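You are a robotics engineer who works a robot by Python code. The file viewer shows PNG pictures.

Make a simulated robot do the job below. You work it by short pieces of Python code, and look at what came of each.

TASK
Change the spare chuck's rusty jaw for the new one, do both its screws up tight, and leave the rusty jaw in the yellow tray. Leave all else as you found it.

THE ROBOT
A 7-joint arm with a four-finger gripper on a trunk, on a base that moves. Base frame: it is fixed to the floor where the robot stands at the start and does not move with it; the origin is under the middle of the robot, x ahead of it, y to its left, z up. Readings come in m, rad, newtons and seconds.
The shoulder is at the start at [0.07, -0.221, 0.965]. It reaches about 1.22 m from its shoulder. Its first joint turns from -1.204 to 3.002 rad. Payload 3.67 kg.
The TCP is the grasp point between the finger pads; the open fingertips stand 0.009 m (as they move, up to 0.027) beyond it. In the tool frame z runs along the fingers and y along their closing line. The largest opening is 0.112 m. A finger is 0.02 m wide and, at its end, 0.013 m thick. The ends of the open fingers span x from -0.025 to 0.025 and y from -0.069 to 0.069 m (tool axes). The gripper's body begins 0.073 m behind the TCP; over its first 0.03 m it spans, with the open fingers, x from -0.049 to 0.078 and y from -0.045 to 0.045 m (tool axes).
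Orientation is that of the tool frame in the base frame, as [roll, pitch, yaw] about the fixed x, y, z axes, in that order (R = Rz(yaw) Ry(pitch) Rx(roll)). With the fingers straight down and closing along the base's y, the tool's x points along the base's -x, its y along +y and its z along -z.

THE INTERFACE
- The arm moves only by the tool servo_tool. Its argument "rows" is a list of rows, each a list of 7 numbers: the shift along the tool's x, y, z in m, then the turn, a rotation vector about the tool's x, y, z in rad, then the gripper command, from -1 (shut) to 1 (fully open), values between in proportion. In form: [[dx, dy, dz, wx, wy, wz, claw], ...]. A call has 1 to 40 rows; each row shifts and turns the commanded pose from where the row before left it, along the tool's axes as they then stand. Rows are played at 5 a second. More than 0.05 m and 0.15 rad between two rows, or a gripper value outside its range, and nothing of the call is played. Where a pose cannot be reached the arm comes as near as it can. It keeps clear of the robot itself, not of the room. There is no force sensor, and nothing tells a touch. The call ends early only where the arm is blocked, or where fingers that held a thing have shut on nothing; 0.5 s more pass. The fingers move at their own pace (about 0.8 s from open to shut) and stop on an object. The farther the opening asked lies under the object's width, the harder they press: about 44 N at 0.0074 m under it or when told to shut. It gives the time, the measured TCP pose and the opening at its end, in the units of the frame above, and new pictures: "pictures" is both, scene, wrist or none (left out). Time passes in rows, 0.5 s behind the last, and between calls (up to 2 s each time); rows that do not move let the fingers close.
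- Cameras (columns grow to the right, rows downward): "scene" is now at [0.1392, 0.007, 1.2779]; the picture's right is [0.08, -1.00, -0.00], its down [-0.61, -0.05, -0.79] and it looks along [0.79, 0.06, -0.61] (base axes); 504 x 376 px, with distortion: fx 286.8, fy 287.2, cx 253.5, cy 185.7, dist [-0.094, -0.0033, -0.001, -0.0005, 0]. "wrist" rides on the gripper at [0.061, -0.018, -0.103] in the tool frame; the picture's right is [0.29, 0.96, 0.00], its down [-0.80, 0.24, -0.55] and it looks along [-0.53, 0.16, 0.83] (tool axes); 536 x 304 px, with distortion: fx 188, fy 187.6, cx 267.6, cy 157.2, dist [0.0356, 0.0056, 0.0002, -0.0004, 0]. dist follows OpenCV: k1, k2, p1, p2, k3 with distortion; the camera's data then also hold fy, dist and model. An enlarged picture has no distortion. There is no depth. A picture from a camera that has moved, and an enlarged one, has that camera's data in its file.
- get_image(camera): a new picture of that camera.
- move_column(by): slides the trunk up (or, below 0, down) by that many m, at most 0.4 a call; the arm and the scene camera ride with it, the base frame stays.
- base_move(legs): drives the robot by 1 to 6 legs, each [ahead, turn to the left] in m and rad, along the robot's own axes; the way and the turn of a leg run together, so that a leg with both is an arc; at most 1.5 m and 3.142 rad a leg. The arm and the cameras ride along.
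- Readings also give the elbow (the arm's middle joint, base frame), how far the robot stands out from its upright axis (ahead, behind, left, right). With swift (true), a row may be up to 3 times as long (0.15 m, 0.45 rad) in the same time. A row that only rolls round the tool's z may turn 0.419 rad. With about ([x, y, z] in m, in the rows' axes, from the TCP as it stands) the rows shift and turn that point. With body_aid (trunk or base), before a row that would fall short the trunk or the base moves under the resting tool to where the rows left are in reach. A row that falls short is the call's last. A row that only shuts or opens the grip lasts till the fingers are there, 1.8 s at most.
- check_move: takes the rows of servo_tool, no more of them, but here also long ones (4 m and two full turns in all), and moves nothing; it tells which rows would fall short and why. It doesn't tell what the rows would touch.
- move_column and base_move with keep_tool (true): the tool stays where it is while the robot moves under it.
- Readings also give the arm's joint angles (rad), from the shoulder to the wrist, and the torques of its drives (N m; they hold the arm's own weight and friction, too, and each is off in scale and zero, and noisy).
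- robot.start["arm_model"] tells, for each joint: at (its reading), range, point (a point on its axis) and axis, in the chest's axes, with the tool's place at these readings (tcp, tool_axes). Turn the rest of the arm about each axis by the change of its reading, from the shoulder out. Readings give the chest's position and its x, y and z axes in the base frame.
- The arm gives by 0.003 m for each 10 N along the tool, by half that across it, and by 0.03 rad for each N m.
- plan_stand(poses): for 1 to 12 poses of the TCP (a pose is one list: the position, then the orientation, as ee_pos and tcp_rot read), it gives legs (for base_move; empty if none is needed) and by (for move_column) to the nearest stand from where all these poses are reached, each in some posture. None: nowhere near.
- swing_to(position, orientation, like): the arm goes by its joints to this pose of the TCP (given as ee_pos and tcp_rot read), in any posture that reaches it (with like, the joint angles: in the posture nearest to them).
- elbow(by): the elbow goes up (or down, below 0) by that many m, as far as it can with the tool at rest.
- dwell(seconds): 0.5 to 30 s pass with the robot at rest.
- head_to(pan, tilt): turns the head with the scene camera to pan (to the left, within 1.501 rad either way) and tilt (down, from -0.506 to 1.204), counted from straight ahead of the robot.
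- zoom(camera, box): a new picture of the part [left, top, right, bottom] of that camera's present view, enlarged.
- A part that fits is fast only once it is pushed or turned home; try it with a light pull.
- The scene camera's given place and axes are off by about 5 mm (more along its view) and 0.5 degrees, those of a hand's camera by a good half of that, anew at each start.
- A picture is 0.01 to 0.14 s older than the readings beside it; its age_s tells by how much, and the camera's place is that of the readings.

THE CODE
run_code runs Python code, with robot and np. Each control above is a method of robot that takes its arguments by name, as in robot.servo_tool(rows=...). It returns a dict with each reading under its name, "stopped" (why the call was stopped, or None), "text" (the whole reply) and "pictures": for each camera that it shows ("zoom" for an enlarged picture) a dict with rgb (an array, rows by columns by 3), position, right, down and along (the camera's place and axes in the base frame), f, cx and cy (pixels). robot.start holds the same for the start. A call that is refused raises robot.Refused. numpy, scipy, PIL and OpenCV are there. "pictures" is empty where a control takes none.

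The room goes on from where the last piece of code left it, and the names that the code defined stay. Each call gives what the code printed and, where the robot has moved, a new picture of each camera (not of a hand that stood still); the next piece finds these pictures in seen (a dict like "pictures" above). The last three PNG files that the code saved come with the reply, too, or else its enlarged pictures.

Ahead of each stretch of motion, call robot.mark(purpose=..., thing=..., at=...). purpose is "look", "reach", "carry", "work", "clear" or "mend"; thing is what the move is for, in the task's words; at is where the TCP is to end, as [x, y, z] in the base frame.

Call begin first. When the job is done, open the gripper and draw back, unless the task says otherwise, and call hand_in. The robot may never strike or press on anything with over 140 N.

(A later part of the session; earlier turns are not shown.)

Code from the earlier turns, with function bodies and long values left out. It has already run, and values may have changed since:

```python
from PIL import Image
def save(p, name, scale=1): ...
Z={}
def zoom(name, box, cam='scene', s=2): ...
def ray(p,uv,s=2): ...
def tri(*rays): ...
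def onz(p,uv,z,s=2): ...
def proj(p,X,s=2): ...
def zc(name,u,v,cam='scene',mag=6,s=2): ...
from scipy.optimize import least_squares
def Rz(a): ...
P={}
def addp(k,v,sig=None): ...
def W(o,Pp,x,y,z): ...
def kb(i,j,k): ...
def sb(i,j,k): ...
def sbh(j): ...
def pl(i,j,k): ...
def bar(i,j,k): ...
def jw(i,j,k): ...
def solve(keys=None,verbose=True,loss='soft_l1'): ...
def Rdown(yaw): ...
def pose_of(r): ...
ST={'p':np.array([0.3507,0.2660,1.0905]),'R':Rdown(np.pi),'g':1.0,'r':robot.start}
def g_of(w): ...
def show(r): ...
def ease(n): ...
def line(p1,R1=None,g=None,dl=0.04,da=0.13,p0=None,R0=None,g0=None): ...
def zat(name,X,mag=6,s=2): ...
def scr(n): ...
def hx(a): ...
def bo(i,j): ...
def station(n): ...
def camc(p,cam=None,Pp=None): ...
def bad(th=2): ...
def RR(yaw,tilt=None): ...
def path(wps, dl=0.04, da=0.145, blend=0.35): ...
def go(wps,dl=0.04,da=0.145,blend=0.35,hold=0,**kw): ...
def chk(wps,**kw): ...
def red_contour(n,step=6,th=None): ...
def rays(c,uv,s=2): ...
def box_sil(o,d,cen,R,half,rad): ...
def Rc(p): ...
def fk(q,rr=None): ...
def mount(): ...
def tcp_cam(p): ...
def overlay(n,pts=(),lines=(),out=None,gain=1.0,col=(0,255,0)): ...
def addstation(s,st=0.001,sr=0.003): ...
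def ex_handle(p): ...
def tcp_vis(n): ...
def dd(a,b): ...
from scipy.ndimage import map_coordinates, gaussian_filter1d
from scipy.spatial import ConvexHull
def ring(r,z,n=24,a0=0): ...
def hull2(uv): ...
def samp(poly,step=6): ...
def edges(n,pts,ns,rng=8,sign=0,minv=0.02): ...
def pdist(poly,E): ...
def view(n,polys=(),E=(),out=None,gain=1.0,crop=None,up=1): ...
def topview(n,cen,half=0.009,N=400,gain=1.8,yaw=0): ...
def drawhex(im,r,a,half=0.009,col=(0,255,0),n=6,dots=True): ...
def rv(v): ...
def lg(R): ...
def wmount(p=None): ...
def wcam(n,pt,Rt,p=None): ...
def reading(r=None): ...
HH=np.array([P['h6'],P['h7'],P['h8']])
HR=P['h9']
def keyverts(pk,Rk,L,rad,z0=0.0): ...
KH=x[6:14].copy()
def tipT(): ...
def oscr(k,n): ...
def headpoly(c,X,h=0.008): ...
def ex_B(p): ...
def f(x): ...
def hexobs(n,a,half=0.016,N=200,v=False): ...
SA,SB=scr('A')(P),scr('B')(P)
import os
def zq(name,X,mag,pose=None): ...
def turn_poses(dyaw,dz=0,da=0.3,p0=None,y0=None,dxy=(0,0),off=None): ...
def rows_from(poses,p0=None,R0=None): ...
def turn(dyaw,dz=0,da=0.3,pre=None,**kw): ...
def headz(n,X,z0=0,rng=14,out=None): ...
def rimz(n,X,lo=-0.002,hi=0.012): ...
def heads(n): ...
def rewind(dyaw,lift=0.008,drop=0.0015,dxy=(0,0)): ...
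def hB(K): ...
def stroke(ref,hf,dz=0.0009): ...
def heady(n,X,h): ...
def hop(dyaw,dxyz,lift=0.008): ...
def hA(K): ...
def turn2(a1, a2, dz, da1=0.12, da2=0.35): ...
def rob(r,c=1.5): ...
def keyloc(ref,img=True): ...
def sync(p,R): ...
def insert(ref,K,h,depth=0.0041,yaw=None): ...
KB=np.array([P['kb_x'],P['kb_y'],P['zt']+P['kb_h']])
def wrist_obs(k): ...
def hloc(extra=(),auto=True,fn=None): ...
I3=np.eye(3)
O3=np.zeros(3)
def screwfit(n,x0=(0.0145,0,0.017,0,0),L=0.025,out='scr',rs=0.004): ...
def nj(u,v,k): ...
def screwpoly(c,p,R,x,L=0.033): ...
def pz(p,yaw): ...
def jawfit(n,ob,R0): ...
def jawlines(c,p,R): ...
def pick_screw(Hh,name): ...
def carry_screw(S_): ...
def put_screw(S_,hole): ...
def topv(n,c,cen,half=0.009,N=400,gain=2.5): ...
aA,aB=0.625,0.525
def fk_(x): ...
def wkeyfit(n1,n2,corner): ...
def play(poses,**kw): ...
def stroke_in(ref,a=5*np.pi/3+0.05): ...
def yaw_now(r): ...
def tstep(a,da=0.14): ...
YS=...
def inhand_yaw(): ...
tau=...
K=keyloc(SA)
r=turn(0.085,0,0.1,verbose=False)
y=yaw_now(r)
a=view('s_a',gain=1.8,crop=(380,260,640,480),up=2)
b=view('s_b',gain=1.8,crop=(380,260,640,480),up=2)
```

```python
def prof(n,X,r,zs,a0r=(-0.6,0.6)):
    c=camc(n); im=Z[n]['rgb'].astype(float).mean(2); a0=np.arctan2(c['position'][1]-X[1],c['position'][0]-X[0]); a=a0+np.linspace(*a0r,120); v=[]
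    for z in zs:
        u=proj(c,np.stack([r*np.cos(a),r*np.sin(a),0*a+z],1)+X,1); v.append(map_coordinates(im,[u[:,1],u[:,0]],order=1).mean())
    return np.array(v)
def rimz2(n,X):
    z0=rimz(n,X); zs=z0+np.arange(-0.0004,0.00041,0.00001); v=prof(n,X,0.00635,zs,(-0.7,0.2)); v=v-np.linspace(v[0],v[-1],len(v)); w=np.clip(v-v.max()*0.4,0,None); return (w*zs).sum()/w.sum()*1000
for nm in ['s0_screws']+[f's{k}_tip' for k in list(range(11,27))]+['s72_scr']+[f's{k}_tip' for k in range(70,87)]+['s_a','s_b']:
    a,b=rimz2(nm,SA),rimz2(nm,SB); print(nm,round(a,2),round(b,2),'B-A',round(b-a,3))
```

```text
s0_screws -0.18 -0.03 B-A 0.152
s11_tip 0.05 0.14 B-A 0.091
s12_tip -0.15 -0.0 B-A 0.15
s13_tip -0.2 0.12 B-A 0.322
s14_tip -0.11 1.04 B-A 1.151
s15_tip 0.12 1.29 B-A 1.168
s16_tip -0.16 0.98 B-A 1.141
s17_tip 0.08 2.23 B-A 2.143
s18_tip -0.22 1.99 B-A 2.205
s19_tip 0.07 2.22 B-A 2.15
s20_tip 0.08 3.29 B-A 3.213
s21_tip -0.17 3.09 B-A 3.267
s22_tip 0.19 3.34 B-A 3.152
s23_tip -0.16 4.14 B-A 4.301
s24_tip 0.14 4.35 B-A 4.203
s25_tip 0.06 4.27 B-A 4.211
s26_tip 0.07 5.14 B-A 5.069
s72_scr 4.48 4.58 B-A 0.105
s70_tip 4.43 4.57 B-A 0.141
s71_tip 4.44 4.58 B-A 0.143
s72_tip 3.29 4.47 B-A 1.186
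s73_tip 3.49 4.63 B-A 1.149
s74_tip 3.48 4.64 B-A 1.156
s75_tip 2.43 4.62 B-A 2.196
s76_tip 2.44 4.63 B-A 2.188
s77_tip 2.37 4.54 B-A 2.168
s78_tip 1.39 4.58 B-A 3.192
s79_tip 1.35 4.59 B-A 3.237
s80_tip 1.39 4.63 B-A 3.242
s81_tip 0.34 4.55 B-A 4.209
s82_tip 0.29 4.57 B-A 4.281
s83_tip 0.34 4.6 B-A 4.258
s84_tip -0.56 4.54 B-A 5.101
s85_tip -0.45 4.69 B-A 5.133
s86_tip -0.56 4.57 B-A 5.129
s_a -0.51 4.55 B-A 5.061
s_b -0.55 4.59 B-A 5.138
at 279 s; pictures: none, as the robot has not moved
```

```python
def tstep(a,da=0.14,dz=None):
    r=turn(-a,0 if dz is None else dz,da,verbose=False); y=yaw_now(r); tau=r['joint torques'][6]+0.35
    print(f"turned {np.degrees(YS-y):.1f} deg  lag {(y-ST['yaw'])*1000:.0f} mrad  torque {tau:.2f}  gap {r['finger_gap']} j7 {r['joint angles'][6]} stopped {r['stopped']}"); return r,tau,y
tau=1.5
for a in (0.2,0.1,0.1,0.1):
    y0,t0=y,tau; r,tau,y=tstep(a,0.1); ih=inhand_yaw(); print('   in hand',ih)
    if tau>2.3 or tau<t0-0.2 or r['stopped'] or r['finger_gap']>0.0205 or (y0-y)<0.05 or abs(ih[3])>55: break
K=keyloc(SA); print(heads(f"s{K['k']}_tip"))
```

```text
turned 334.8 deg  lag 57 mrad  torque 1.81  gap 0.0186 j7 2.709 stopped None
   in hand [ -0.2   0.9  -0.5 -28.8]
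turned 340.4 deg  lag 59 mrad  torque 1.76  gap 0.0186 j7 2.787 stopped None
   in hand [ -0.1   0.9  -0.8 -29.6]
turned 345.8 deg  lag 65 mrad  torque 1.87  gap 0.0186 j7 2.864 stopped None
   in hand [ -0.1   0.9  -0.8 -32. ]
turned 351.4 deg  lag 67 mrad  torque 2.09  gap 0.0191 j7 2.944 stopped None
   in hand [ -0.1   0.9  -0.5 -33.4]
#87 hex 2 tip-ref [ 0.82  0.11 -3.81] axis [1. 4.] tcp-cmd [ 0.1  0.6  1.4 -4.6 -5.9 66.8] inhand [-0.3 -1.4 -0.1]
(np.float64(-0.55), np.float64(4.6))
at 282 s; pictures: scene, wrist, tip.png
```

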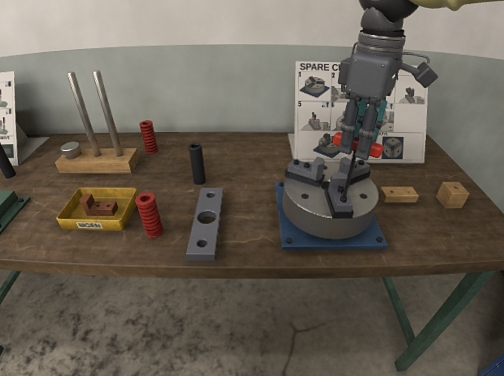

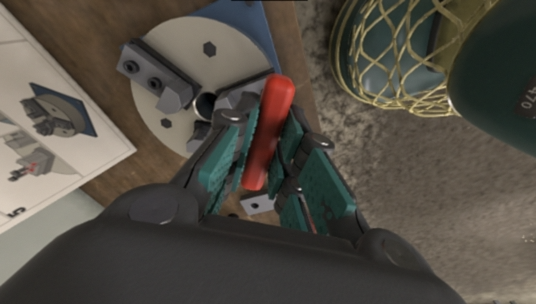

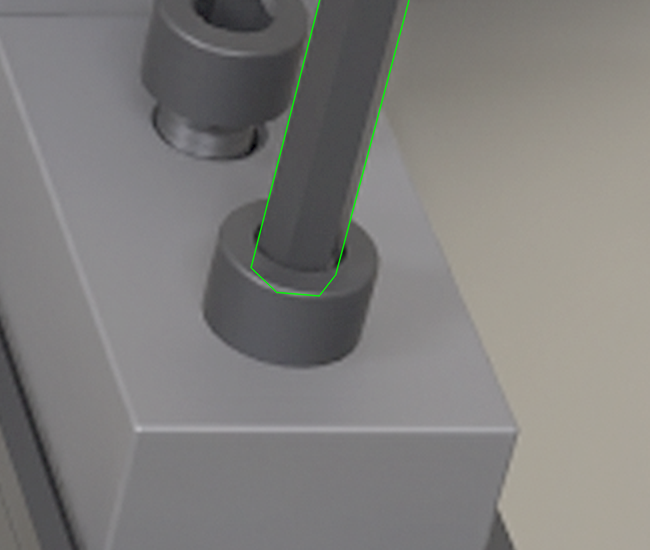

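```python
r=turn(0.11,0,0.12,verbose=False); print(r['joint torques'],r['finger_gap'])
p,R=reading(); sync(p,R)
yB=aB-np.pi/2+5*np.pi/3
robot.mark(purpose='work',thing='inner screw of the new jaw',at=list(map(float,SB+[0,0,0.13])))
tip=p+R@tipT()
r=hop(yB-ST['yaw'],SB+[0,0,0.009]-tip,lift=0.016)
zc('w88_key',255,135,'wrist',2); zc('w88_tip',262,95,'wrist',6); view('w88_tip',gain=1.6)
print(inhand_yaw())
K=keyloc(SB)
```

```text
[23.97, -8.56, 11.35, -14.46, -0.72, 0.36, -0.3] 0.0185
stopped: None | t 287.2 pos [0.6192 0.0647 1.0681] rot [-3.137  0.001 -2.096] gap 0.0181
  q [ 2.084  0.764  1.607  1.922  2.059  1.803 -2.651] tau [31.8  -5.43 17.63 -7.92 -0.29 -0.16 -0.3 ] elbow [ 0.5672 -0.3965  1.1653] chest [-0.0003 -0.0001  0.9654]
  err mm [ 0.5949 -1.4787  0.5362] mrad [-7.4791 -5.9993 -3.0208]
[ -0.4   0.8   0.3 -10.4]
#88 hex 2 tip-ref [ 0.34 -1.63  8.98] axis [1.8 5.8] tcp-cmd [-0.4 -0.8 -0.  -8.2 -5.6 -2.8] inhand [-1.  -1.5 -0.3]
at 287 s; pictures: scene, wrist, w88_key.png, w88_tip.png, tip.png
```

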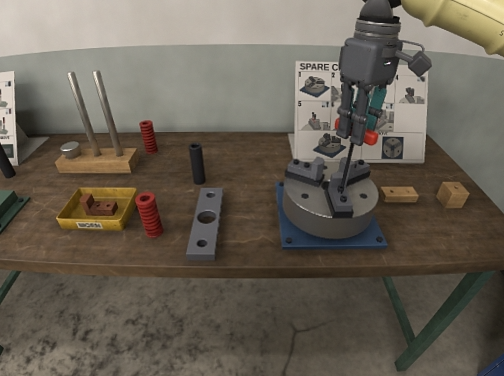

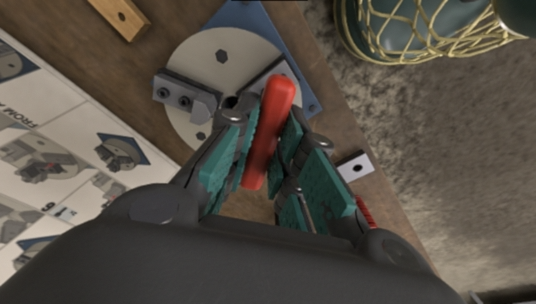

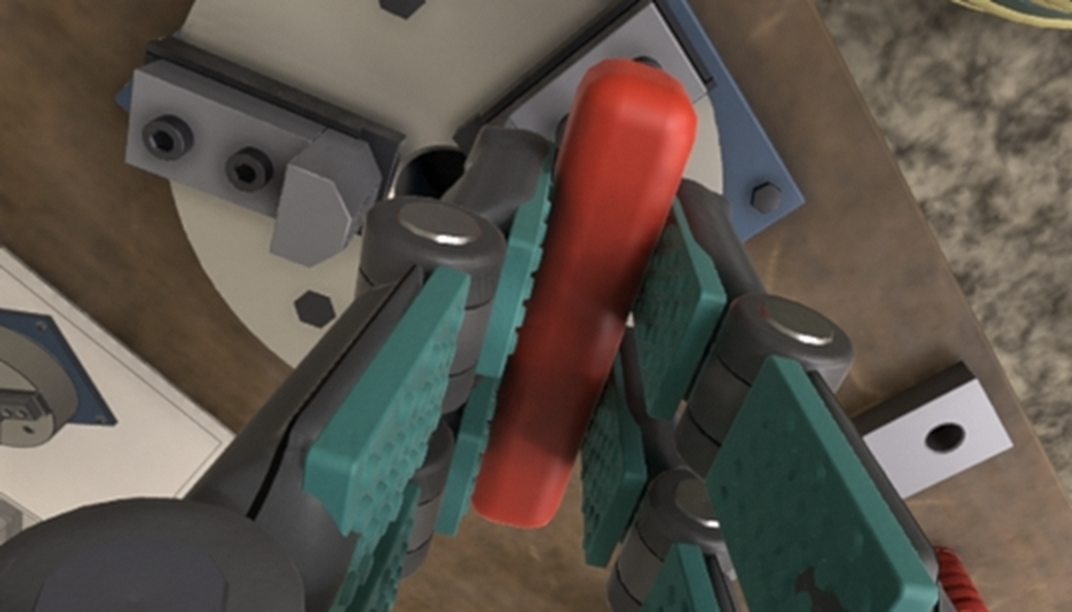

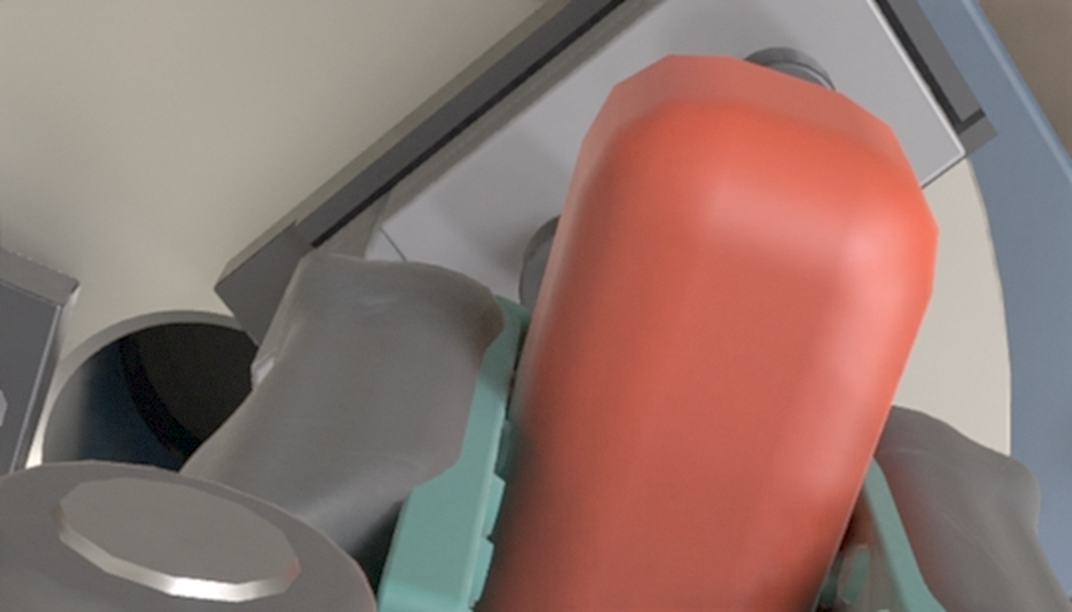

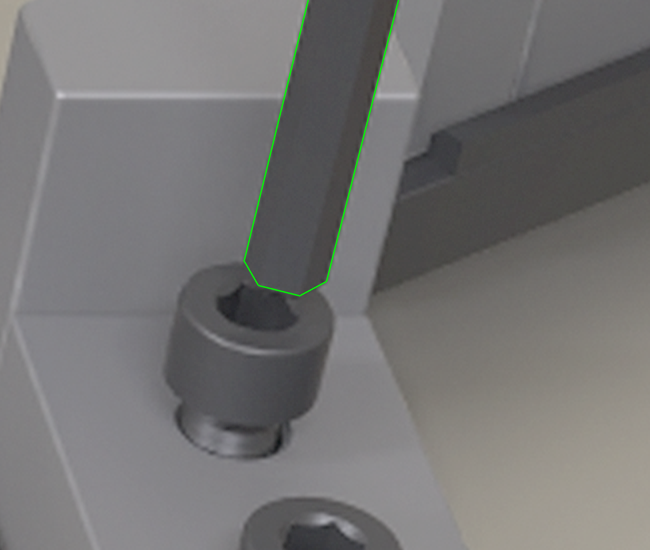

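```python
KH[0]-=0.0002; KH[2]+=0.0002; KH[3]-=0.0008; KH[4]-=0.0005; KH[5]-=0.008
HOFF=0.0003
K,d=insert(SB-[0.0001,0,0],K,0.0049,0.0043,yaw=yB)
if d>0.0025:
    r=turn2(-0.5,-5*np.pi/3+0.5,-0.0011)
    K=keyloc(SB); print(heads(f"s{K['k']}_tip"))
```

```text
#89 hex 2 tip-ref [0.69 0.21 0.33] axis [-1.2  1.1] tcp-cmd [ 0.4  0.9 -0.1 -6.2 -0.3  5.4] inhand [-0.5 -0.9 -0.2]
depth 4.57 tau [32.74, -6.36, 17.56, -7.15, 0.08, -0.65, -0.33]
stopped: None | t 292.7 pos [0.6214 0.0665 1.0579] rot [-3.14   0.005 -1.043] gap 0.0181
  q [2.663 0.595 0.836 1.927 2.384 1.365 2.265] tau [ 26.39  -9.28  13.37 -11.97  -0.28   0.28  -0.39] elbow [ 0.4372 -0.3736  1.352 ] chest [ 0.     -0.      0.9653]
  err mm [ 1.733  -0.3187 -0.1758] mrad [5.7596 2.3543 2.7951]
#90 hex 2 tip-ref [ 0.81 -0.08 -0.79] axis [-8.4  4.3] tcp-cmd [ 1.  -0.5 -0.1  5.4  2.3  3.7] inhand [-0.8  1.5  0. ]
(np.float64(-0.35), np.float64(3.75))
at 293 s; pictures: scene, wrist, tip.png
```

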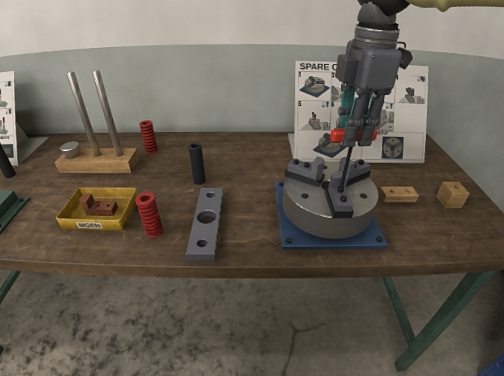

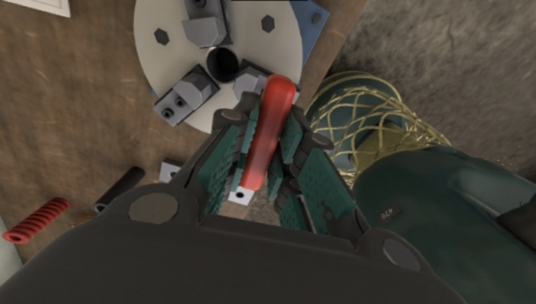

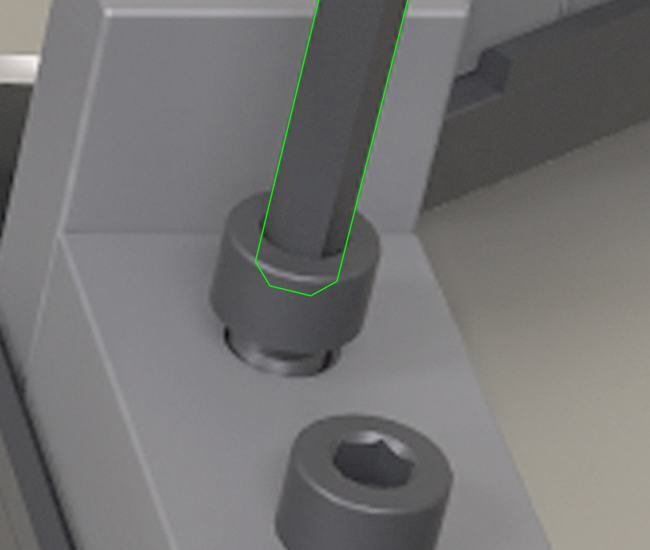

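```python
for i in range(3):
    K,h=stroke_in(SB+[0.0002,0,0])
    if h is None: break
```

```text
stopped: None | t 297.0 pos [0.619  0.0661 1.0634] rot [ 3.141 -0.001 -2.038] gap 0.0181
  q [ 2.032  0.759  1.665  1.922  2.04   1.831 -2.688] tau [32.84 -5.16 17.42 -7.93 -0.39 -0.11 -0.3 ] elbow [ 0.5807 -0.3922  1.15  ] chest [ 0.     -0.0002  0.9652]
  err mm [ 0.5853 -0.6595 -1.1744] mrad [0.0115 2.201  4.9929]
#91 hex 2 tip-ref [-0.13  0.18  5.2 ] axis [-3.8  6.3] tcp-cmd [ 0.2  0.1 -0.6 -1.4  1.9  3.8] inhand [-0.8 -1.3 -0.1]
head 3.85
#92 hex 2 tip-ref [ 0.64  0.22 -0.25] axis [-3.3  0.7] tcp-cmd [ 0.4  1.2  0.1 -7.1  0.  -0.8] inhand [-0.8 -1.3 -0.2]
depth 4.1 tau [32.29, -4.65, 18.26, -7.57, 0.0, -0.98, -0.37]
stopped: None | t 302.6 pos [0.6211 0.0672 1.0577] rot [-3.141  0.003 -1.038] gap 0.0181
  q [2.662 0.595 0.836 1.929 2.382 1.365 2.265] tau [ 26.23  -8.24  13.61 -12.22  -0.34   0.22  -0.39] elbow [ 0.4348 -0.3752  1.3485] chest [0.     0.0001 0.9658]
  err mm [1.1849 0.6313 0.3348] mrad [3.5009 0.7965 3.9859]
#93 hex 2 tip-ref [ 0.28  0.13 -1.87] axis [-8.2  3. ] tcp-cmd [ 0.4  0.1 -0.4  2.8  0.8  1.8] inhand [-0.1  0.4 -0.1]
(np.float64(-0.6), np.float64(2.45))
stopped: None | t 306.9 pos [0.6178 0.0655 1.0649] rot [ 3.14   0.005 -2.044] gap 0.0181
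  q [ 2.037  0.766  1.66   1.927  2.042  1.822 -2.684] tau [33.1  -5.05 17.41 -7.49 -0.37 -0.14 -0.3 ] elbow [ 0.5807 -0.3939  1.1495] chest [-0.0001 -0.0002  0.9656]
  err mm [-0.863  -1.0047  1.0345] mrad [ 5.7912 -1.0624 -4.8113]
#94 hex 2 tip-ref [-0.96 -0.38  5.16] axis [-2.9 10.9] tcp-cmd [-1.  -0.8  0.1  4.5 -0.3 -4.8] inhand [-0.1 -0.1 -0.1]
head 2.7
#95 hex 2 tip-ref [ 0.59  0.22 -1.68] axis [-3.4  3. ] tcp-cmd [ 0.4  0.9 -0.2 -5.6  0.4 -0.6] inhand [-0.3 -0.5 -0.1]
depth 4.38 tau [32.3, -4.77, 17.51, -7.38, -0.63, -0.2, -0.34]
stopped: None | t 312.4 pos [0.6214 0.0676 1.0567] rot [ 3.141 -0.004 -1.044] gap 0.0181
  q [2.677 0.578 0.812 1.93  2.393 1.353 2.257] tau [ 26.31  -7.56  13.01 -14.    -1.11  -0.03  -0.35] elbow [ 0.4317 -0.3664  1.3586] chest [-0.0001 -0.0001  0.968 ]
  err mm [1.529  1.0642 0.4728] mrad [-4.9225 -1.4544  2.8226]
#96 hex 2 tip-ref [ 0.36  0.23 -3.09] axis [-5.8 -4.7] tcp-cmd [ 0.2  1.2 -0.5 -6.3 -1.3  3.8] inhand [-0.2  0.7 -0. ]
(np.float64(-0.55), np.float64(1.45))
stopped: None | t 316.6 pos [0.6188 0.066  1.0627] rot [-3.138  0.    -2.044] gap 0.0181
  q [ 2.047  0.763  1.644  1.925  2.042  1.817 -2.688] tau [32.51 -5.02 17.86 -7.58 -0.31 -0.09 -0.3 ] elbow [ 0.5785 -0.3919  1.1534] chest [-0.     -0.0009  0.9661]
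  err mm [ 0.1813 -0.478  -0.0271] mrad [-2.802  -3.1571  0.0204]
#97 hex 2 tip-ref [0.22 0.06 4.12] axis [-0.4  4.9] tcp-cmd [-0.1  0.5  0.2 -3.6 -2.6 -0.6] inhand [-0.3 -0.4 -0.1]
head 1.65
#98 hex 2 tip-ref [ 0.44 -0.12 -2.76] axis [-1.8  2.7] tcp-cmd [ 0.2  0.4 -0.2 -2.6 -0.4 -2. ] inhand [ 0.4  0.7 -0.1]
depth 4.41 tau [32.28, -4.25, 17.31, -7.68, -0.29, -0.07, -0.38]
stopped: None | t 322.0 pos [0.6203 0.0672 1.0557] rot [-3.135  0.004 -1.052] gap 0.0181
  q [2.66  0.597 0.836 1.934 2.375 1.358 2.281] tau [ 23.98  -8.53  12.37 -11.92  -0.3    0.01  -0.34] elbow [ 0.4378 -0.3737  1.35  ] chest [-0.0003 -0.0002  0.9656]
  err mm [0.5353 0.5033 0.5365] mrad [ 7.4944 -2.9244 -4.5733]
#99 hex 2 tip-ref [ 0.58  0.17 -4.05] axis [-3.8  4.6] tcp-cmd [ 0.2 -0.2 -0.4  5.9 -2.6 -4.7] inhand [-0.8  1.6  0. ]
(np.float64(-0.6), np.float64(0.4))
at 322 s; pictures: scene, wrist, hover.png, tip.png
```

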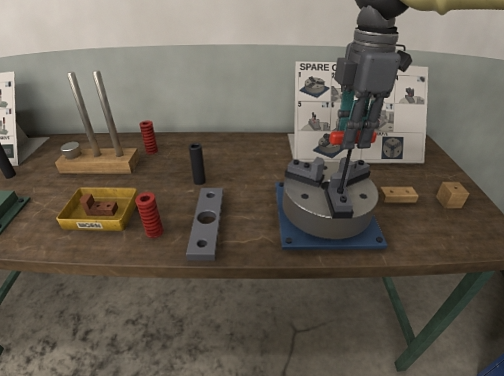

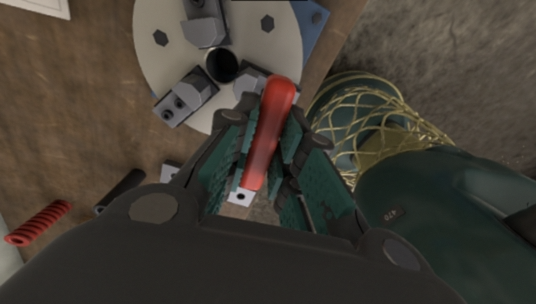

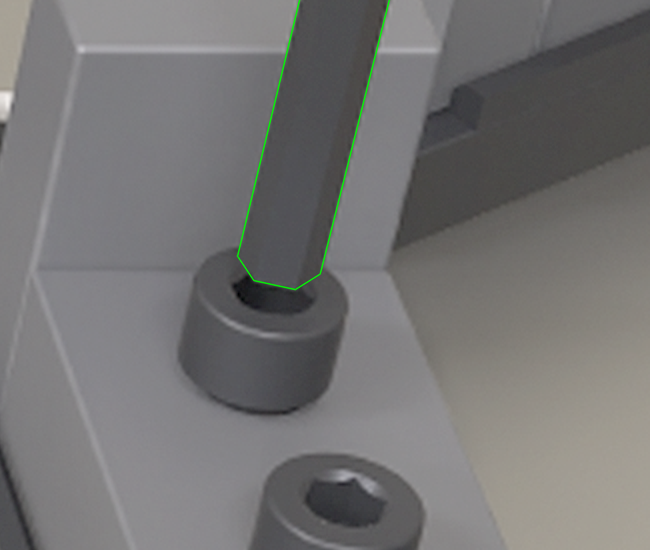

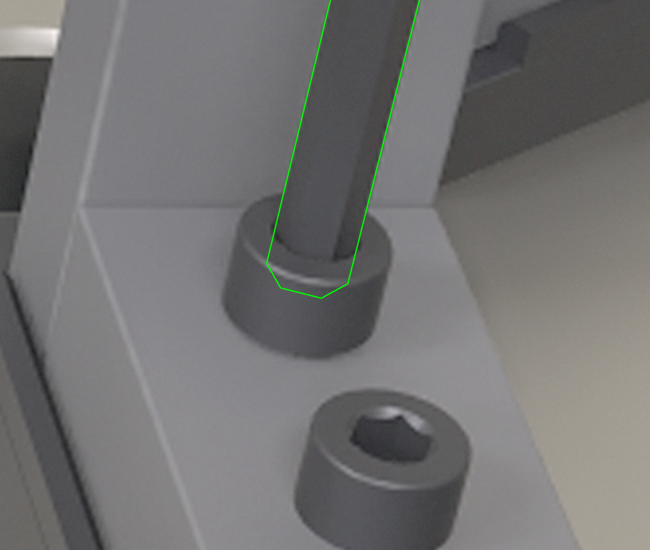

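```python
r=rewind(5*np.pi/3+0.05)
K=keyloc(SB,img='hover'); h=rimz(f"s{K['k']}_tip",SB)+HOFF; print('head',round(h*1000,2))
K,d=insert(SB,K,h,0.0046)
if d>0.0025:
    YS=ST['yaw']; r=turn2(-4.3,-0.9,-0.0011,0.35,0.14); y=yaw_now(r); tau=r['joint torques'][6]+0.35; print(np.degrees(YS-y),tau)
    if 0.6<tau<1.3 and not r['stopped']:
        r,tau,y=tstep(0.85,0.11,-0.0003)
        if 1.5<tau<2.05 and r['joint angles'][6]<2.95: r,tau,y=tstep(0.13,0.1)
    print(inhand_yaw()); K=keyloc(SB); print(heads(f"s{K['k']}_tip"))
```

```text
stopped: None | t 326.3 pos [0.62   0.0669 1.0602] rot [ 3.138  0.001 -2.043] gap 0.0181
  q [ 2.026  0.764  1.665  1.927  2.037  1.822 -2.684] tau [33.68 -3.73 17.95 -7.58 -0.27  0.01 -0.31] elbow [ 0.5819 -0.3956  1.1457] chest [ 0.0007 -0.0002  0.9652]
  err mm [ 1.4877  0.2604 -1.4626] mrad [3.2678 3.5469 1.6351]
#100 hex 2 tip-ref [0.29 1.08 1.32] axis [-5.9 11.1] tcp-cmd [ 0.6  0.5 -1.6  3.6  3.7  2. ] inhand [-0.7 -1.3 -0.1]
head 0.65
#101 hex 2 tip-ref [ 0.18 -1.77  1.  ] axis [1.9 3.2] tcp-cmd [-0.8 -0.9  4.9 -6.5 -5.9  0. ] inhand [-1.  -1.7 -0.2]
depth -0.35 tau [28.04, -6.9, 12.94, -4.79, -0.05, -0.31, -0.33]
at 328 s; pictures: scene, wrist, hover.png, tip.png
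```

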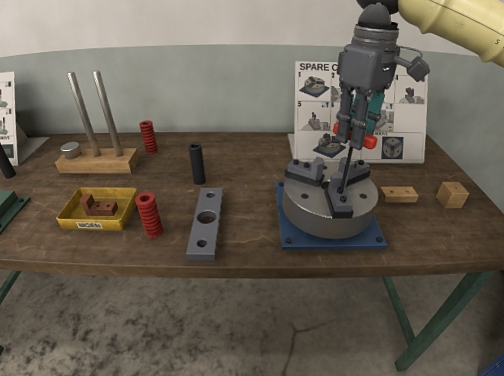

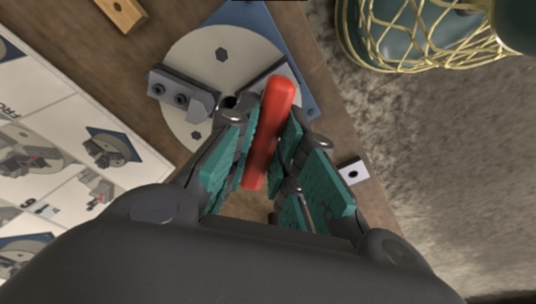

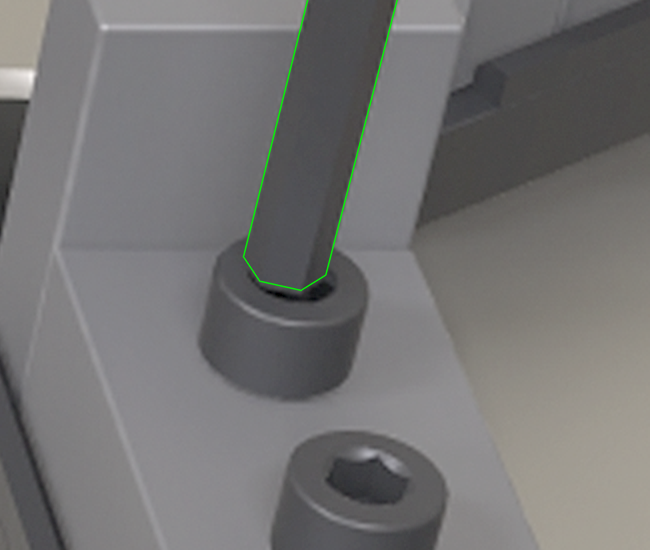

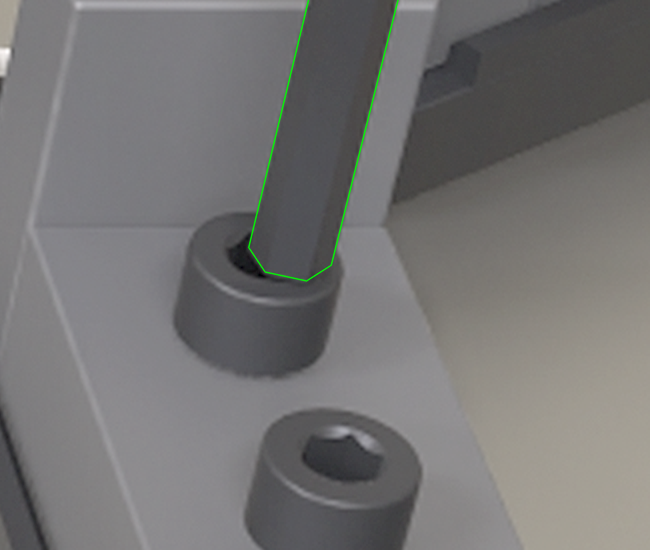

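```python
robot.mark(purpose='mend',thing='hex key into the inner screw of the new jaw',at=list(map(float,SB+[0,0,0.131])))
r=go([(ST['p']+[0,0,0.0055],None,None),(ST['p']+[0.0002,0.0015,0.0065],None,None)],dl=0.003,blend=0.2,pictures='wrist')
K=keyloc(SB)
```

```text
stopped: None | t 328.3 pos [0.6205 0.0674 1.0613] rot [-3.14  -0.004 -2.041] gap 0.0181
  q [ 2.032  0.761  1.662  1.925  2.037  1.827 -2.683] tau [33.28 -5.25 17.86 -7.29 -0.4  -0.11 -0.32] elbow [ 0.58   -0.3909  1.1471] chest [ 0.0008 -0.0003  0.9651]
  err mm [ 1.5526 -0.4062 -0.0339] mrad [-5.1468 -0.4785  1.6613]
#102 hex 2 tip-ref [ 0.59 -0.09  2.48] axis [-4.1  2.5] tcp-cmd [ 0.2 -0.7 -0.1 -5.9  0.1  0. ] inhand [-0.4 -0.6 -0.2]
at 328 s; pictures: scene, wrist, tip.png
```

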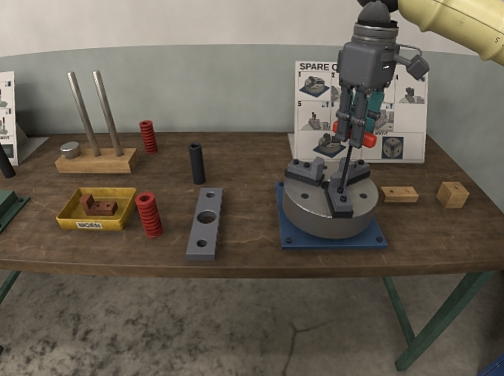

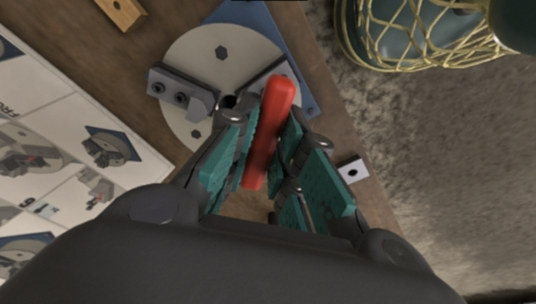

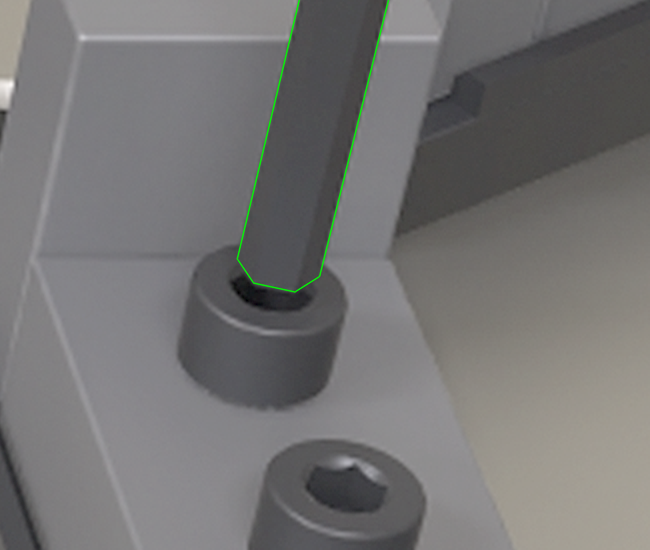

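```python
robot.mark(purpose='work',thing='inner screw of the new jaw',at=list(map(float,SB+[0,0,0.13])))
r=go([(ST['p']+[0,0.0001,-0.0065],None,None)],dl=0.0025,pictures='wrist',verbose=False)
K=keyloc(SB); d=h-(K['tip'][2]-SB[2]); print(d)
if d>0.0025:
    YS=ST['yaw']; r=turn2(-4.3,-0.9,-0.0011,0.35,0.14); y=yaw_now(r); tau=r['joint torques'][6]+0.35; print(np.degrees(YS-y),tau)
    if 0.6<tau<1.3 and not r['stopped']:
        r,tau,y=tstep(0.85,0.11,-0.0003)
        if 1.5<tau<2.05 and r['joint angles'][6]<2.95: r,tau,y=tstep(0.13,0.1)
    print(inhand_yaw()); K=keyloc(SB); print(heads(f"s{K['k']}_tip"))
```

```text
#103 hex 2 tip-ref [ 0.83 -0.2  -3.56] axis [-3.1  3.4] tcp-cmd [ 0.3 -1.   0.4 -4.8 -0.8  0.4] inhand [-0.2 -0.4 -0.1]
0.004207714988072344
stopped: None | t 334.1 pos [0.6203 0.0677 1.0533] rot [-3.141  0.    -0.933] gap 0.0185
  q [2.66  0.592 0.833 1.932 2.379 1.361 2.161] tau [ 26.24  -7.9   11.91 -14.99  -0.86  -0.42   0.53] elbow [ 0.4376 -0.3734  1.3508] chest [ 0.0005 -0.0004  0.9655]
  err mm [ 0.0067 -0.3284 -0.4328] mrad [-0.5022 -1.3659 26.4704]
296.46327677240987 0.88
turned 343.4 deg  lag 57 mrad  torque 1.79  gap 0.0187 j7 2.859 stopped None
turned 350.6 deg  lag 61 mrad  torque 1.77  gap 0.0191 j7 2.958 stopped None
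[ -0.4   0.9  -0.3 -24.7]
#104 hex 2 tip-ref [ 0.54  0.04 -4.48] axis [-2.7  2. ] tcp-cmd [-0.1 -0.6  0.9 -4.1 -2.2 62.6] inhand [ 0.3  0.9 -0.1]
(np.float64(-0.45), np.float64(-0.3))
at 337 s; pictures: scene, wrist, tip.png
```

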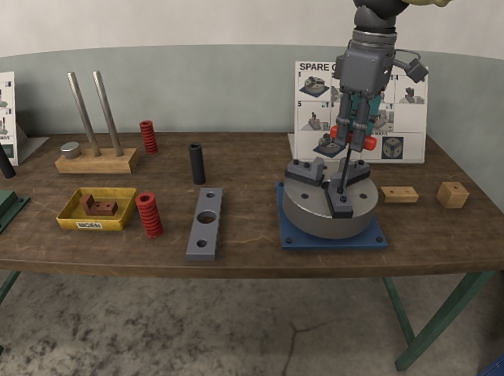

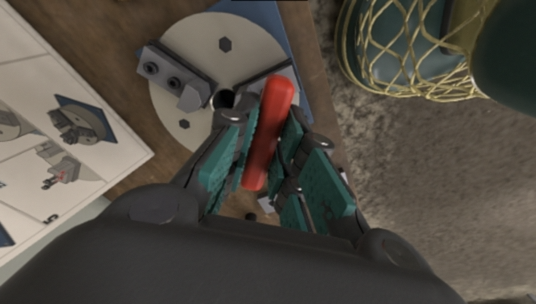

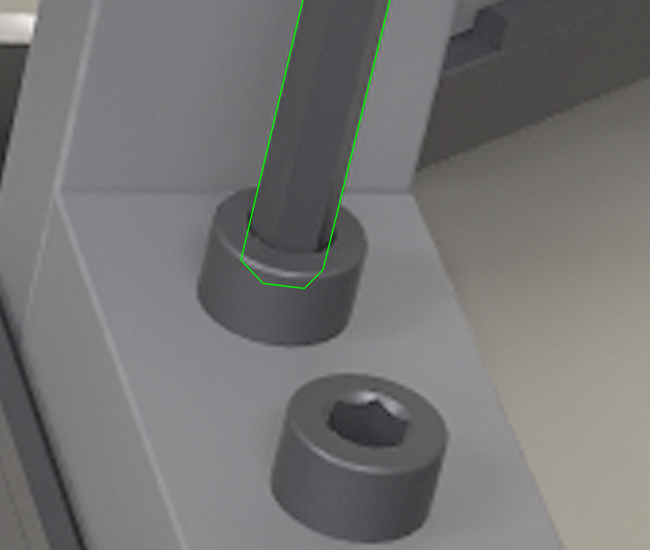

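```python
print(r["joints allow a turn about the tool's z of"])
if 'every row' in robot.check_move(rows=rows_from(turn_poses(-0.08,0,0.1)))['text']:
    r,tau,y=tstep(0.08,0.1)
r=turn(0.11,0,0.12,verbose=False); print(r['joint torques'],r['finger_gap'])
sync(*reading())
robot.mark(purpose='carry',thing='hex key back to its block',at=[float(KB[0]),float(KB[1]),0.941])
r=go([(ST['p']+[0,0,0.012],None,None),(ST['p']+[0,0,0.045],ST['yaw']+0.1,None,np.zeros(3))],dl=0.012,blend=0.1,pictures='wrist')
sync(*reading()); Y1=-1.164
tgt=KB+[0,0,0.008]-Rdown(Y1)@tipT()
wps=[([0.80,-0.175,1.095],Y1-0.1,None,np.zeros(3)),(tgt+[0,0,0.04],Y1,None),(tgt,None,None)]
chk(wps)
r=go(wps,dl=0.035,blend=0.5,pictures='wrist')
zq('s105_jaw',(SA+SB)/2-[0,0,0.005],8); view('s105_jaw',gain=1.4)
zq('s105_tip',KB,10); view('s105_tip',gain=1.3)
zq('w105_kb',KB,4); overlay('w105_kb',[kb(i,j,1)(P) for i in(1,-1) for j in (1,-1)]+[KB],gain=1.3)
```

```text
[0.175, -6.283]
turned 355.3 deg  lag 59 mrad  torque 2.02  gap 0.0191 j7 2.962 stopped None
[23.26, -5.63, 10.25, -15.13, -0.4, 0.06, -0.21] 0.0183
stopped: None | t 340.2 pos [0.619  0.0665 1.0994] rot [-3.139  0.001 -1.815] gap 0.0181
  q [2.859 0.422 0.599 1.876 2.613 1.293 2.826] tau [ 23.93  -5.61  10.62 -15.82  -0.27   0.    -0.31] elbow [ 0.3498 -0.3238  1.421 ] chest [ 0.0007 -0.0004  0.9651]
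  err mm [-0.7847 -0.3483  0.014 ] mrad [ 0.3268 -2.7595 12.0505]
13 every row is in reach
stopped: None | t 343.6 pos [ 0.8546 -0.2106  0.9933] rot [-3.141 -0.005 -1.161] gap 0.0181
  q [2.562 0.88  0.597 1.569 2.131 1.48  1.845] tau [ 30.9  -23.84  17.74 -10.08  -0.28  -0.09  -0.33] elbow [ 0.4632 -0.4878  1.2386] chest [ 0.0008 -0.0006  0.9655]
  err mm [2.6118 3.0226 1.0272] mrad [-4.3537 -2.5292  3.0015]
at 344 s; pictures: scene, wrist, s105_jaw.png, s105_tip.png, w105_kb.png
```

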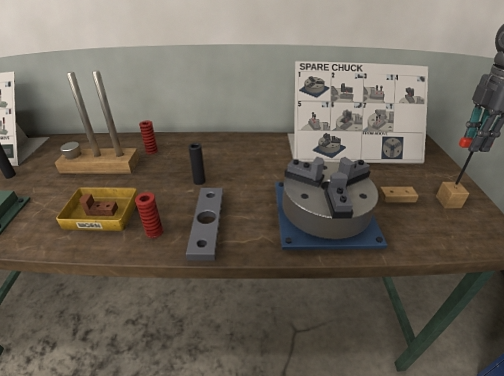

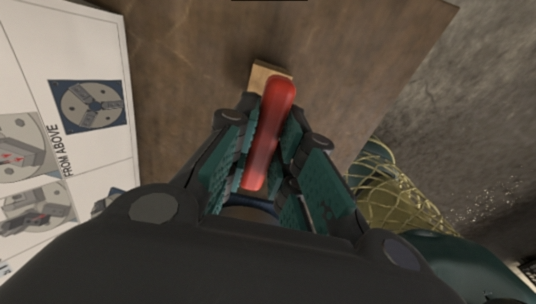

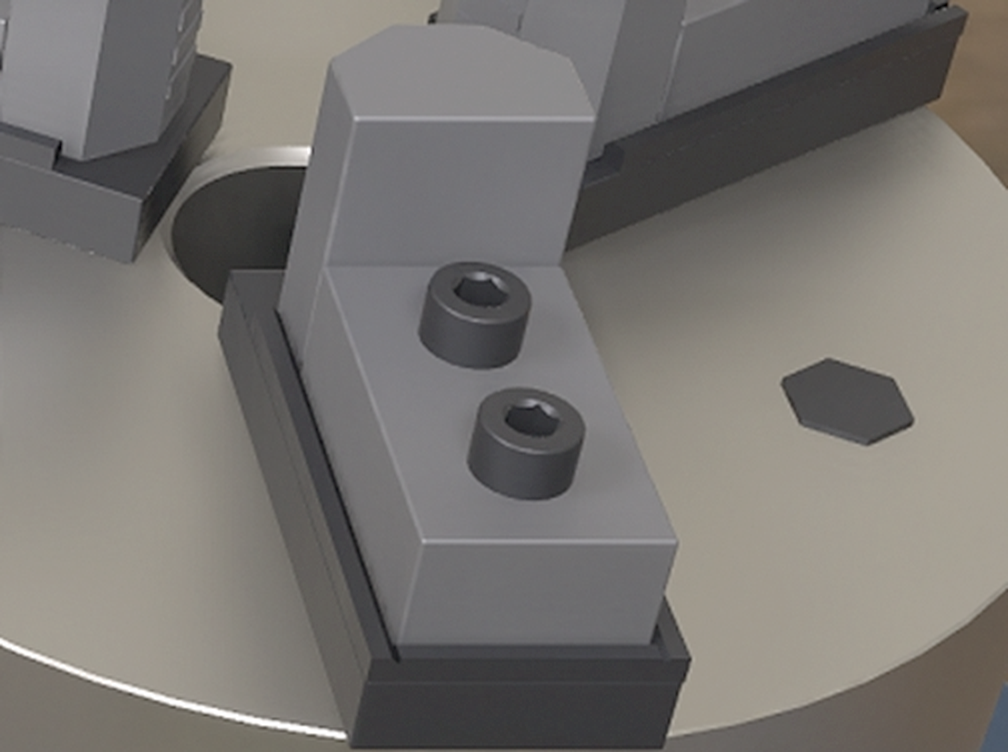

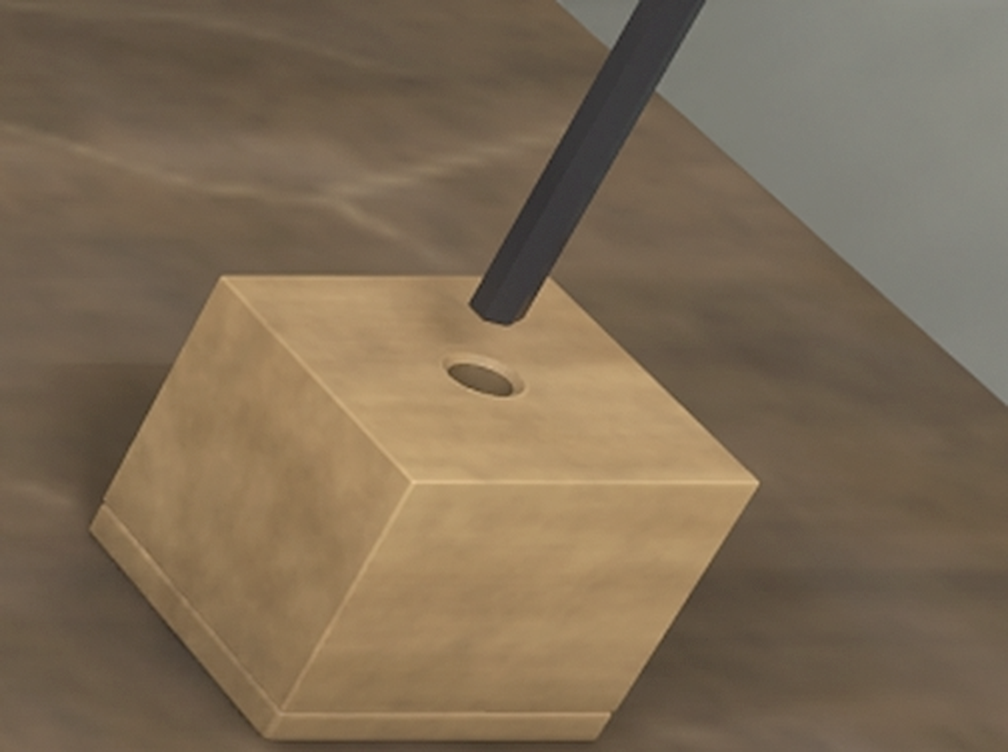

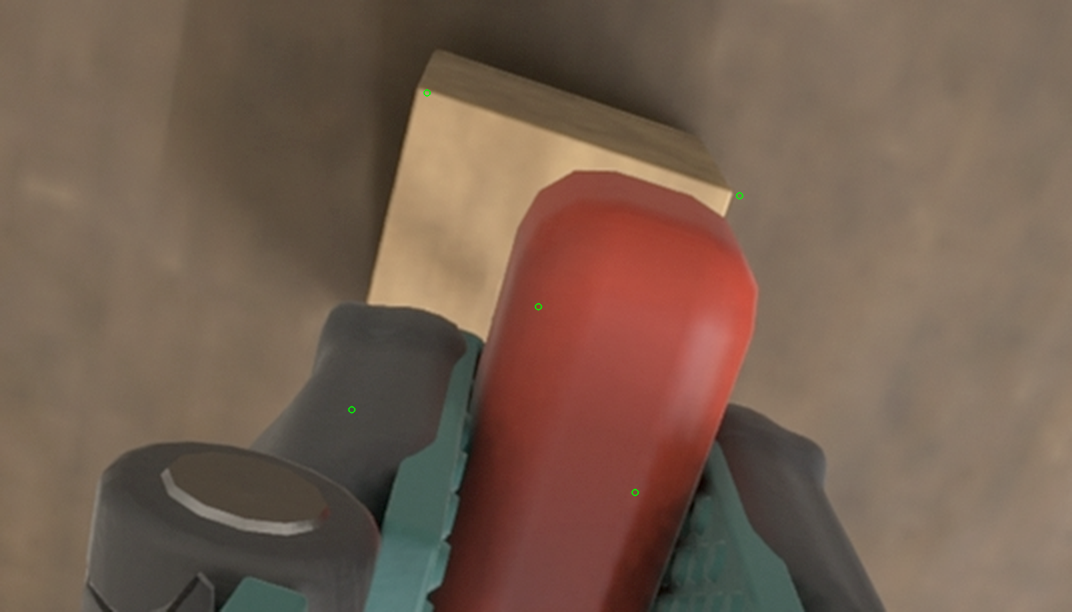

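```python
p,R=hloc([('w105_kb',(419,87),kb(1,-1,1)(P)),('w105_kb',(733,191),kb(-1,-1,1)(P)),('w105_kb',(436,50),kb(1,-1,0)(P),3)],auto=False)
tip=p+R@tipT(); print('wrist tip-hole',(tip-KB)*1000)
c=camc('s105_tip'); off=proj(c,KB)-[483,375]; print(off)
ts=onz(c,np.array([500.5,310])+off,tip[2]); print('scene tip-hole',(ts-KB)*1000)
e=(tip+ts)/2-KB; sync(p,R)
r=go([(p-e+[0,0,0.002],None,None)],dl=0.004,pictures='wrist')
zq('s106_tip',KB,10); view('s106_tip',gain=1.3)
zq('w106_kb',KB,4); view('w106_kb',gain=1.3);
```

```text
#105 n 3 tcp [ 0.8534 -0.2106  0.9932] vs reading [-1.1 -0.1 -0.  -0.1  0.6  0. ] vs cmd [ 1.5  3.   0.9 -4.  -2.   3.4] maxres 0.5
wrist tip-hole [1.7286 2.4406 8.8948]
[-1.5749  0.274 ]
scene tip-hole [4.0325 0.7371 8.8948]
stopped: None | t 344.5 pos [ 0.8508 -0.2144  0.9871] rot [-3.141 -0.003 -1.161] gap 0.0181
  q [2.564 0.888 0.59  1.583 2.124 1.473 1.85 ] tau [ 30.38 -24.31  17.83 -10.2   -0.33   0.01  -0.35] elbow [ 0.4634 -0.4954  1.2374] chest [ 0.001  -0.0006  0.9655]
  err mm [ 0.2324 -2.1703  0.8227] mrad [ 1.4941  0.2867 -0.3907]
at 345 s; pictures: scene, wrist, s106_tip.png, w106_kb.png
```

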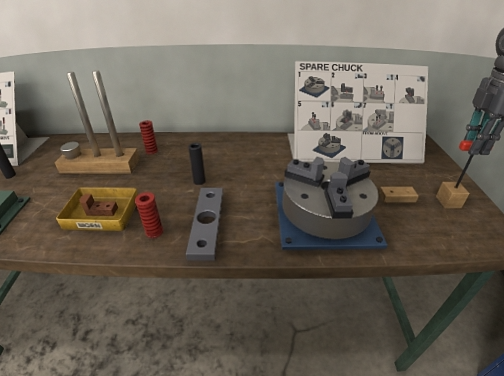

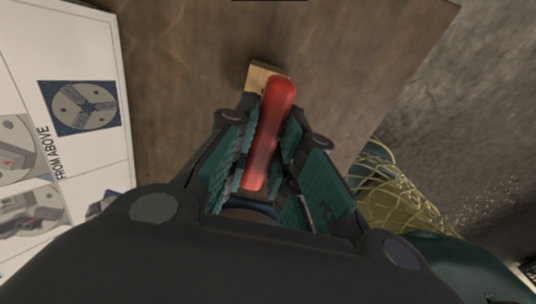

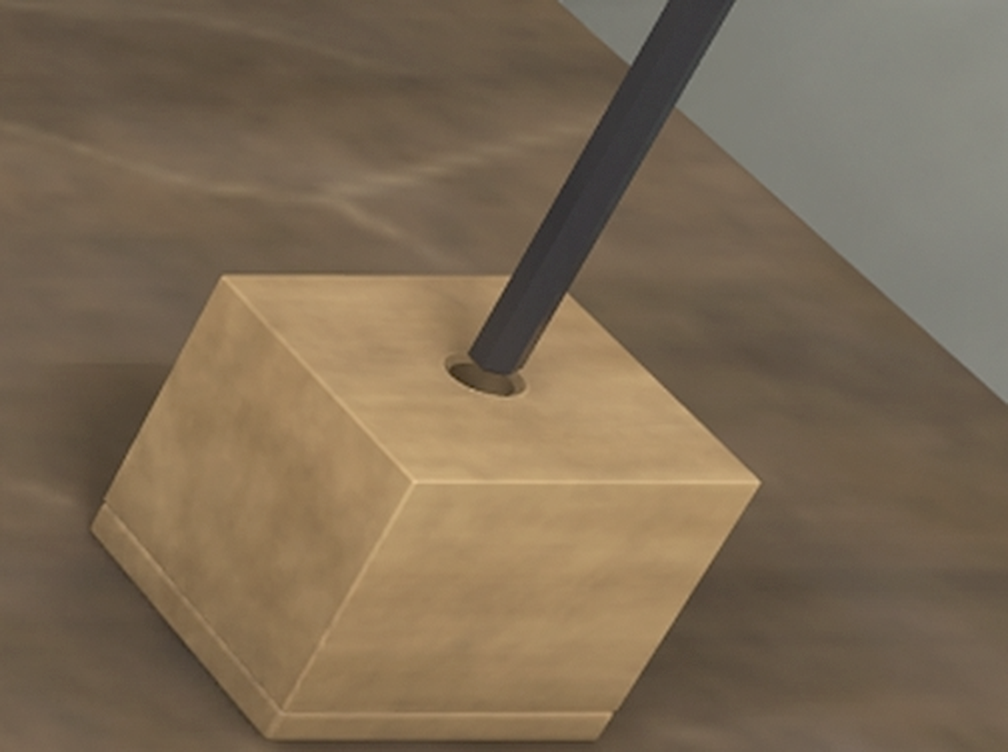

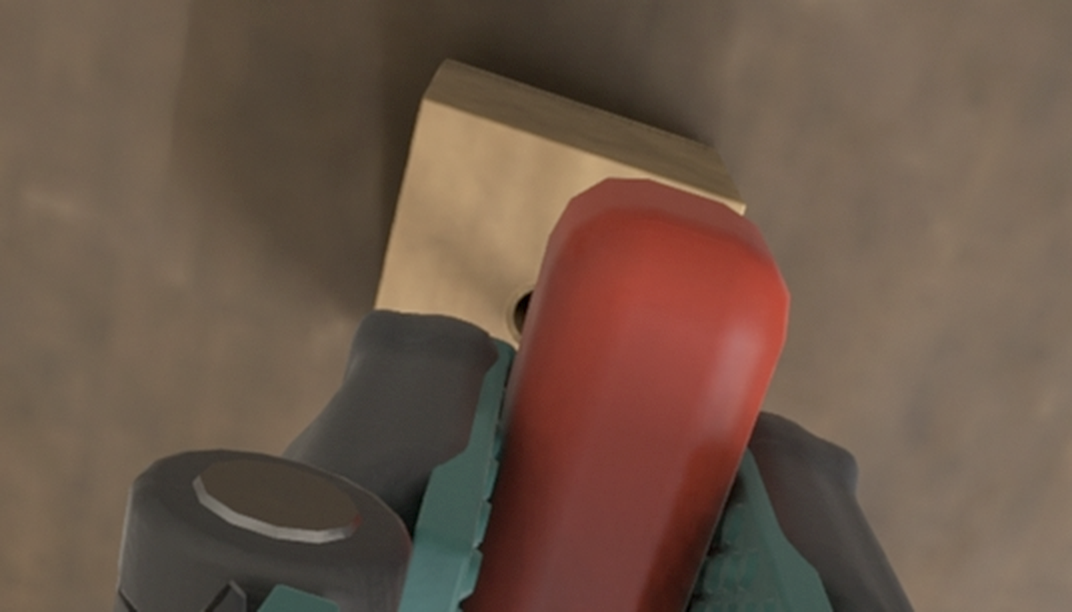

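```python
p,R=hloc([('w106_kb',(424,97),kb(1,-1,1)(P)),('w106_kb',(746,206),kb(-1,-1,1)(P)),('w106_kb',(446,58),kb(1,-1,0)(P),3)],auto=False)
tip=p+R@tipT(); print('wrist tip-hole',(tip-KB)*1000)
c=camc('s106_tip'); off=proj(c,KB)-[485,374]
X,e_=tri(ray(c,np.array([498.5,360])+off),(wcam('w106_kb',p,R)['position'],(lambda v:v/np.linalg.norm(v))(tip-wcam('w106_kb',p,R)['position']))); e=X-KB; print('both',e*1000,e_)
sync(p,R)
if np.linalg.norm(e[:2])<0.002:
    q=p-e*[0.7,0.7,1]
    r=go([(q+[0,0,0.0012],None,None),(q+[0,0,-0.006],None,None)],dl=0.0025,blend=0.1,pictures='wrist')
    zq('s107_tip',KB,10); view('s107_tip',gain=1.3); print(dd(reading(),(ST['p'],ST['R'])))
```

```text
#106 n 3 tcp [ 0.8506 -0.2129  0.987 ] vs reading [ 0.4  0.2 -0.2  0.2 -0.2  0.5] vs cmd [ 0.  -0.7  0.7  1.4  0.7  1. ] maxres 1.2
wrist tip-hole [-1.2132  0.3759  2.7236]
both [-1.1713  0.0328  3.4737] [0.2, 0.2]
stopped: None | t 346.8 pos [ 0.8523 -0.2139  0.9782] rot [-3.141 -0.005 -1.161] gap 0.0181
  q [2.55  0.895 0.599 1.588 2.112 1.468 1.855] tau [ 29.94 -25.06  18.26 -10.03  -0.27  -0.14  -0.38] elbow [ 0.4622 -0.4914  1.2328] chest [ 0.0009 -0.0006  0.9651]
  err mm [ 0.8824 -0.9841  0.6741] mrad [-1.7359 -1.1832 -1.424 ]
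[ 1.5  0.4  1.  -1.9 -1.2 -2.2]
at 347 s; pictures: scene, wrist, s107_tip.png
```

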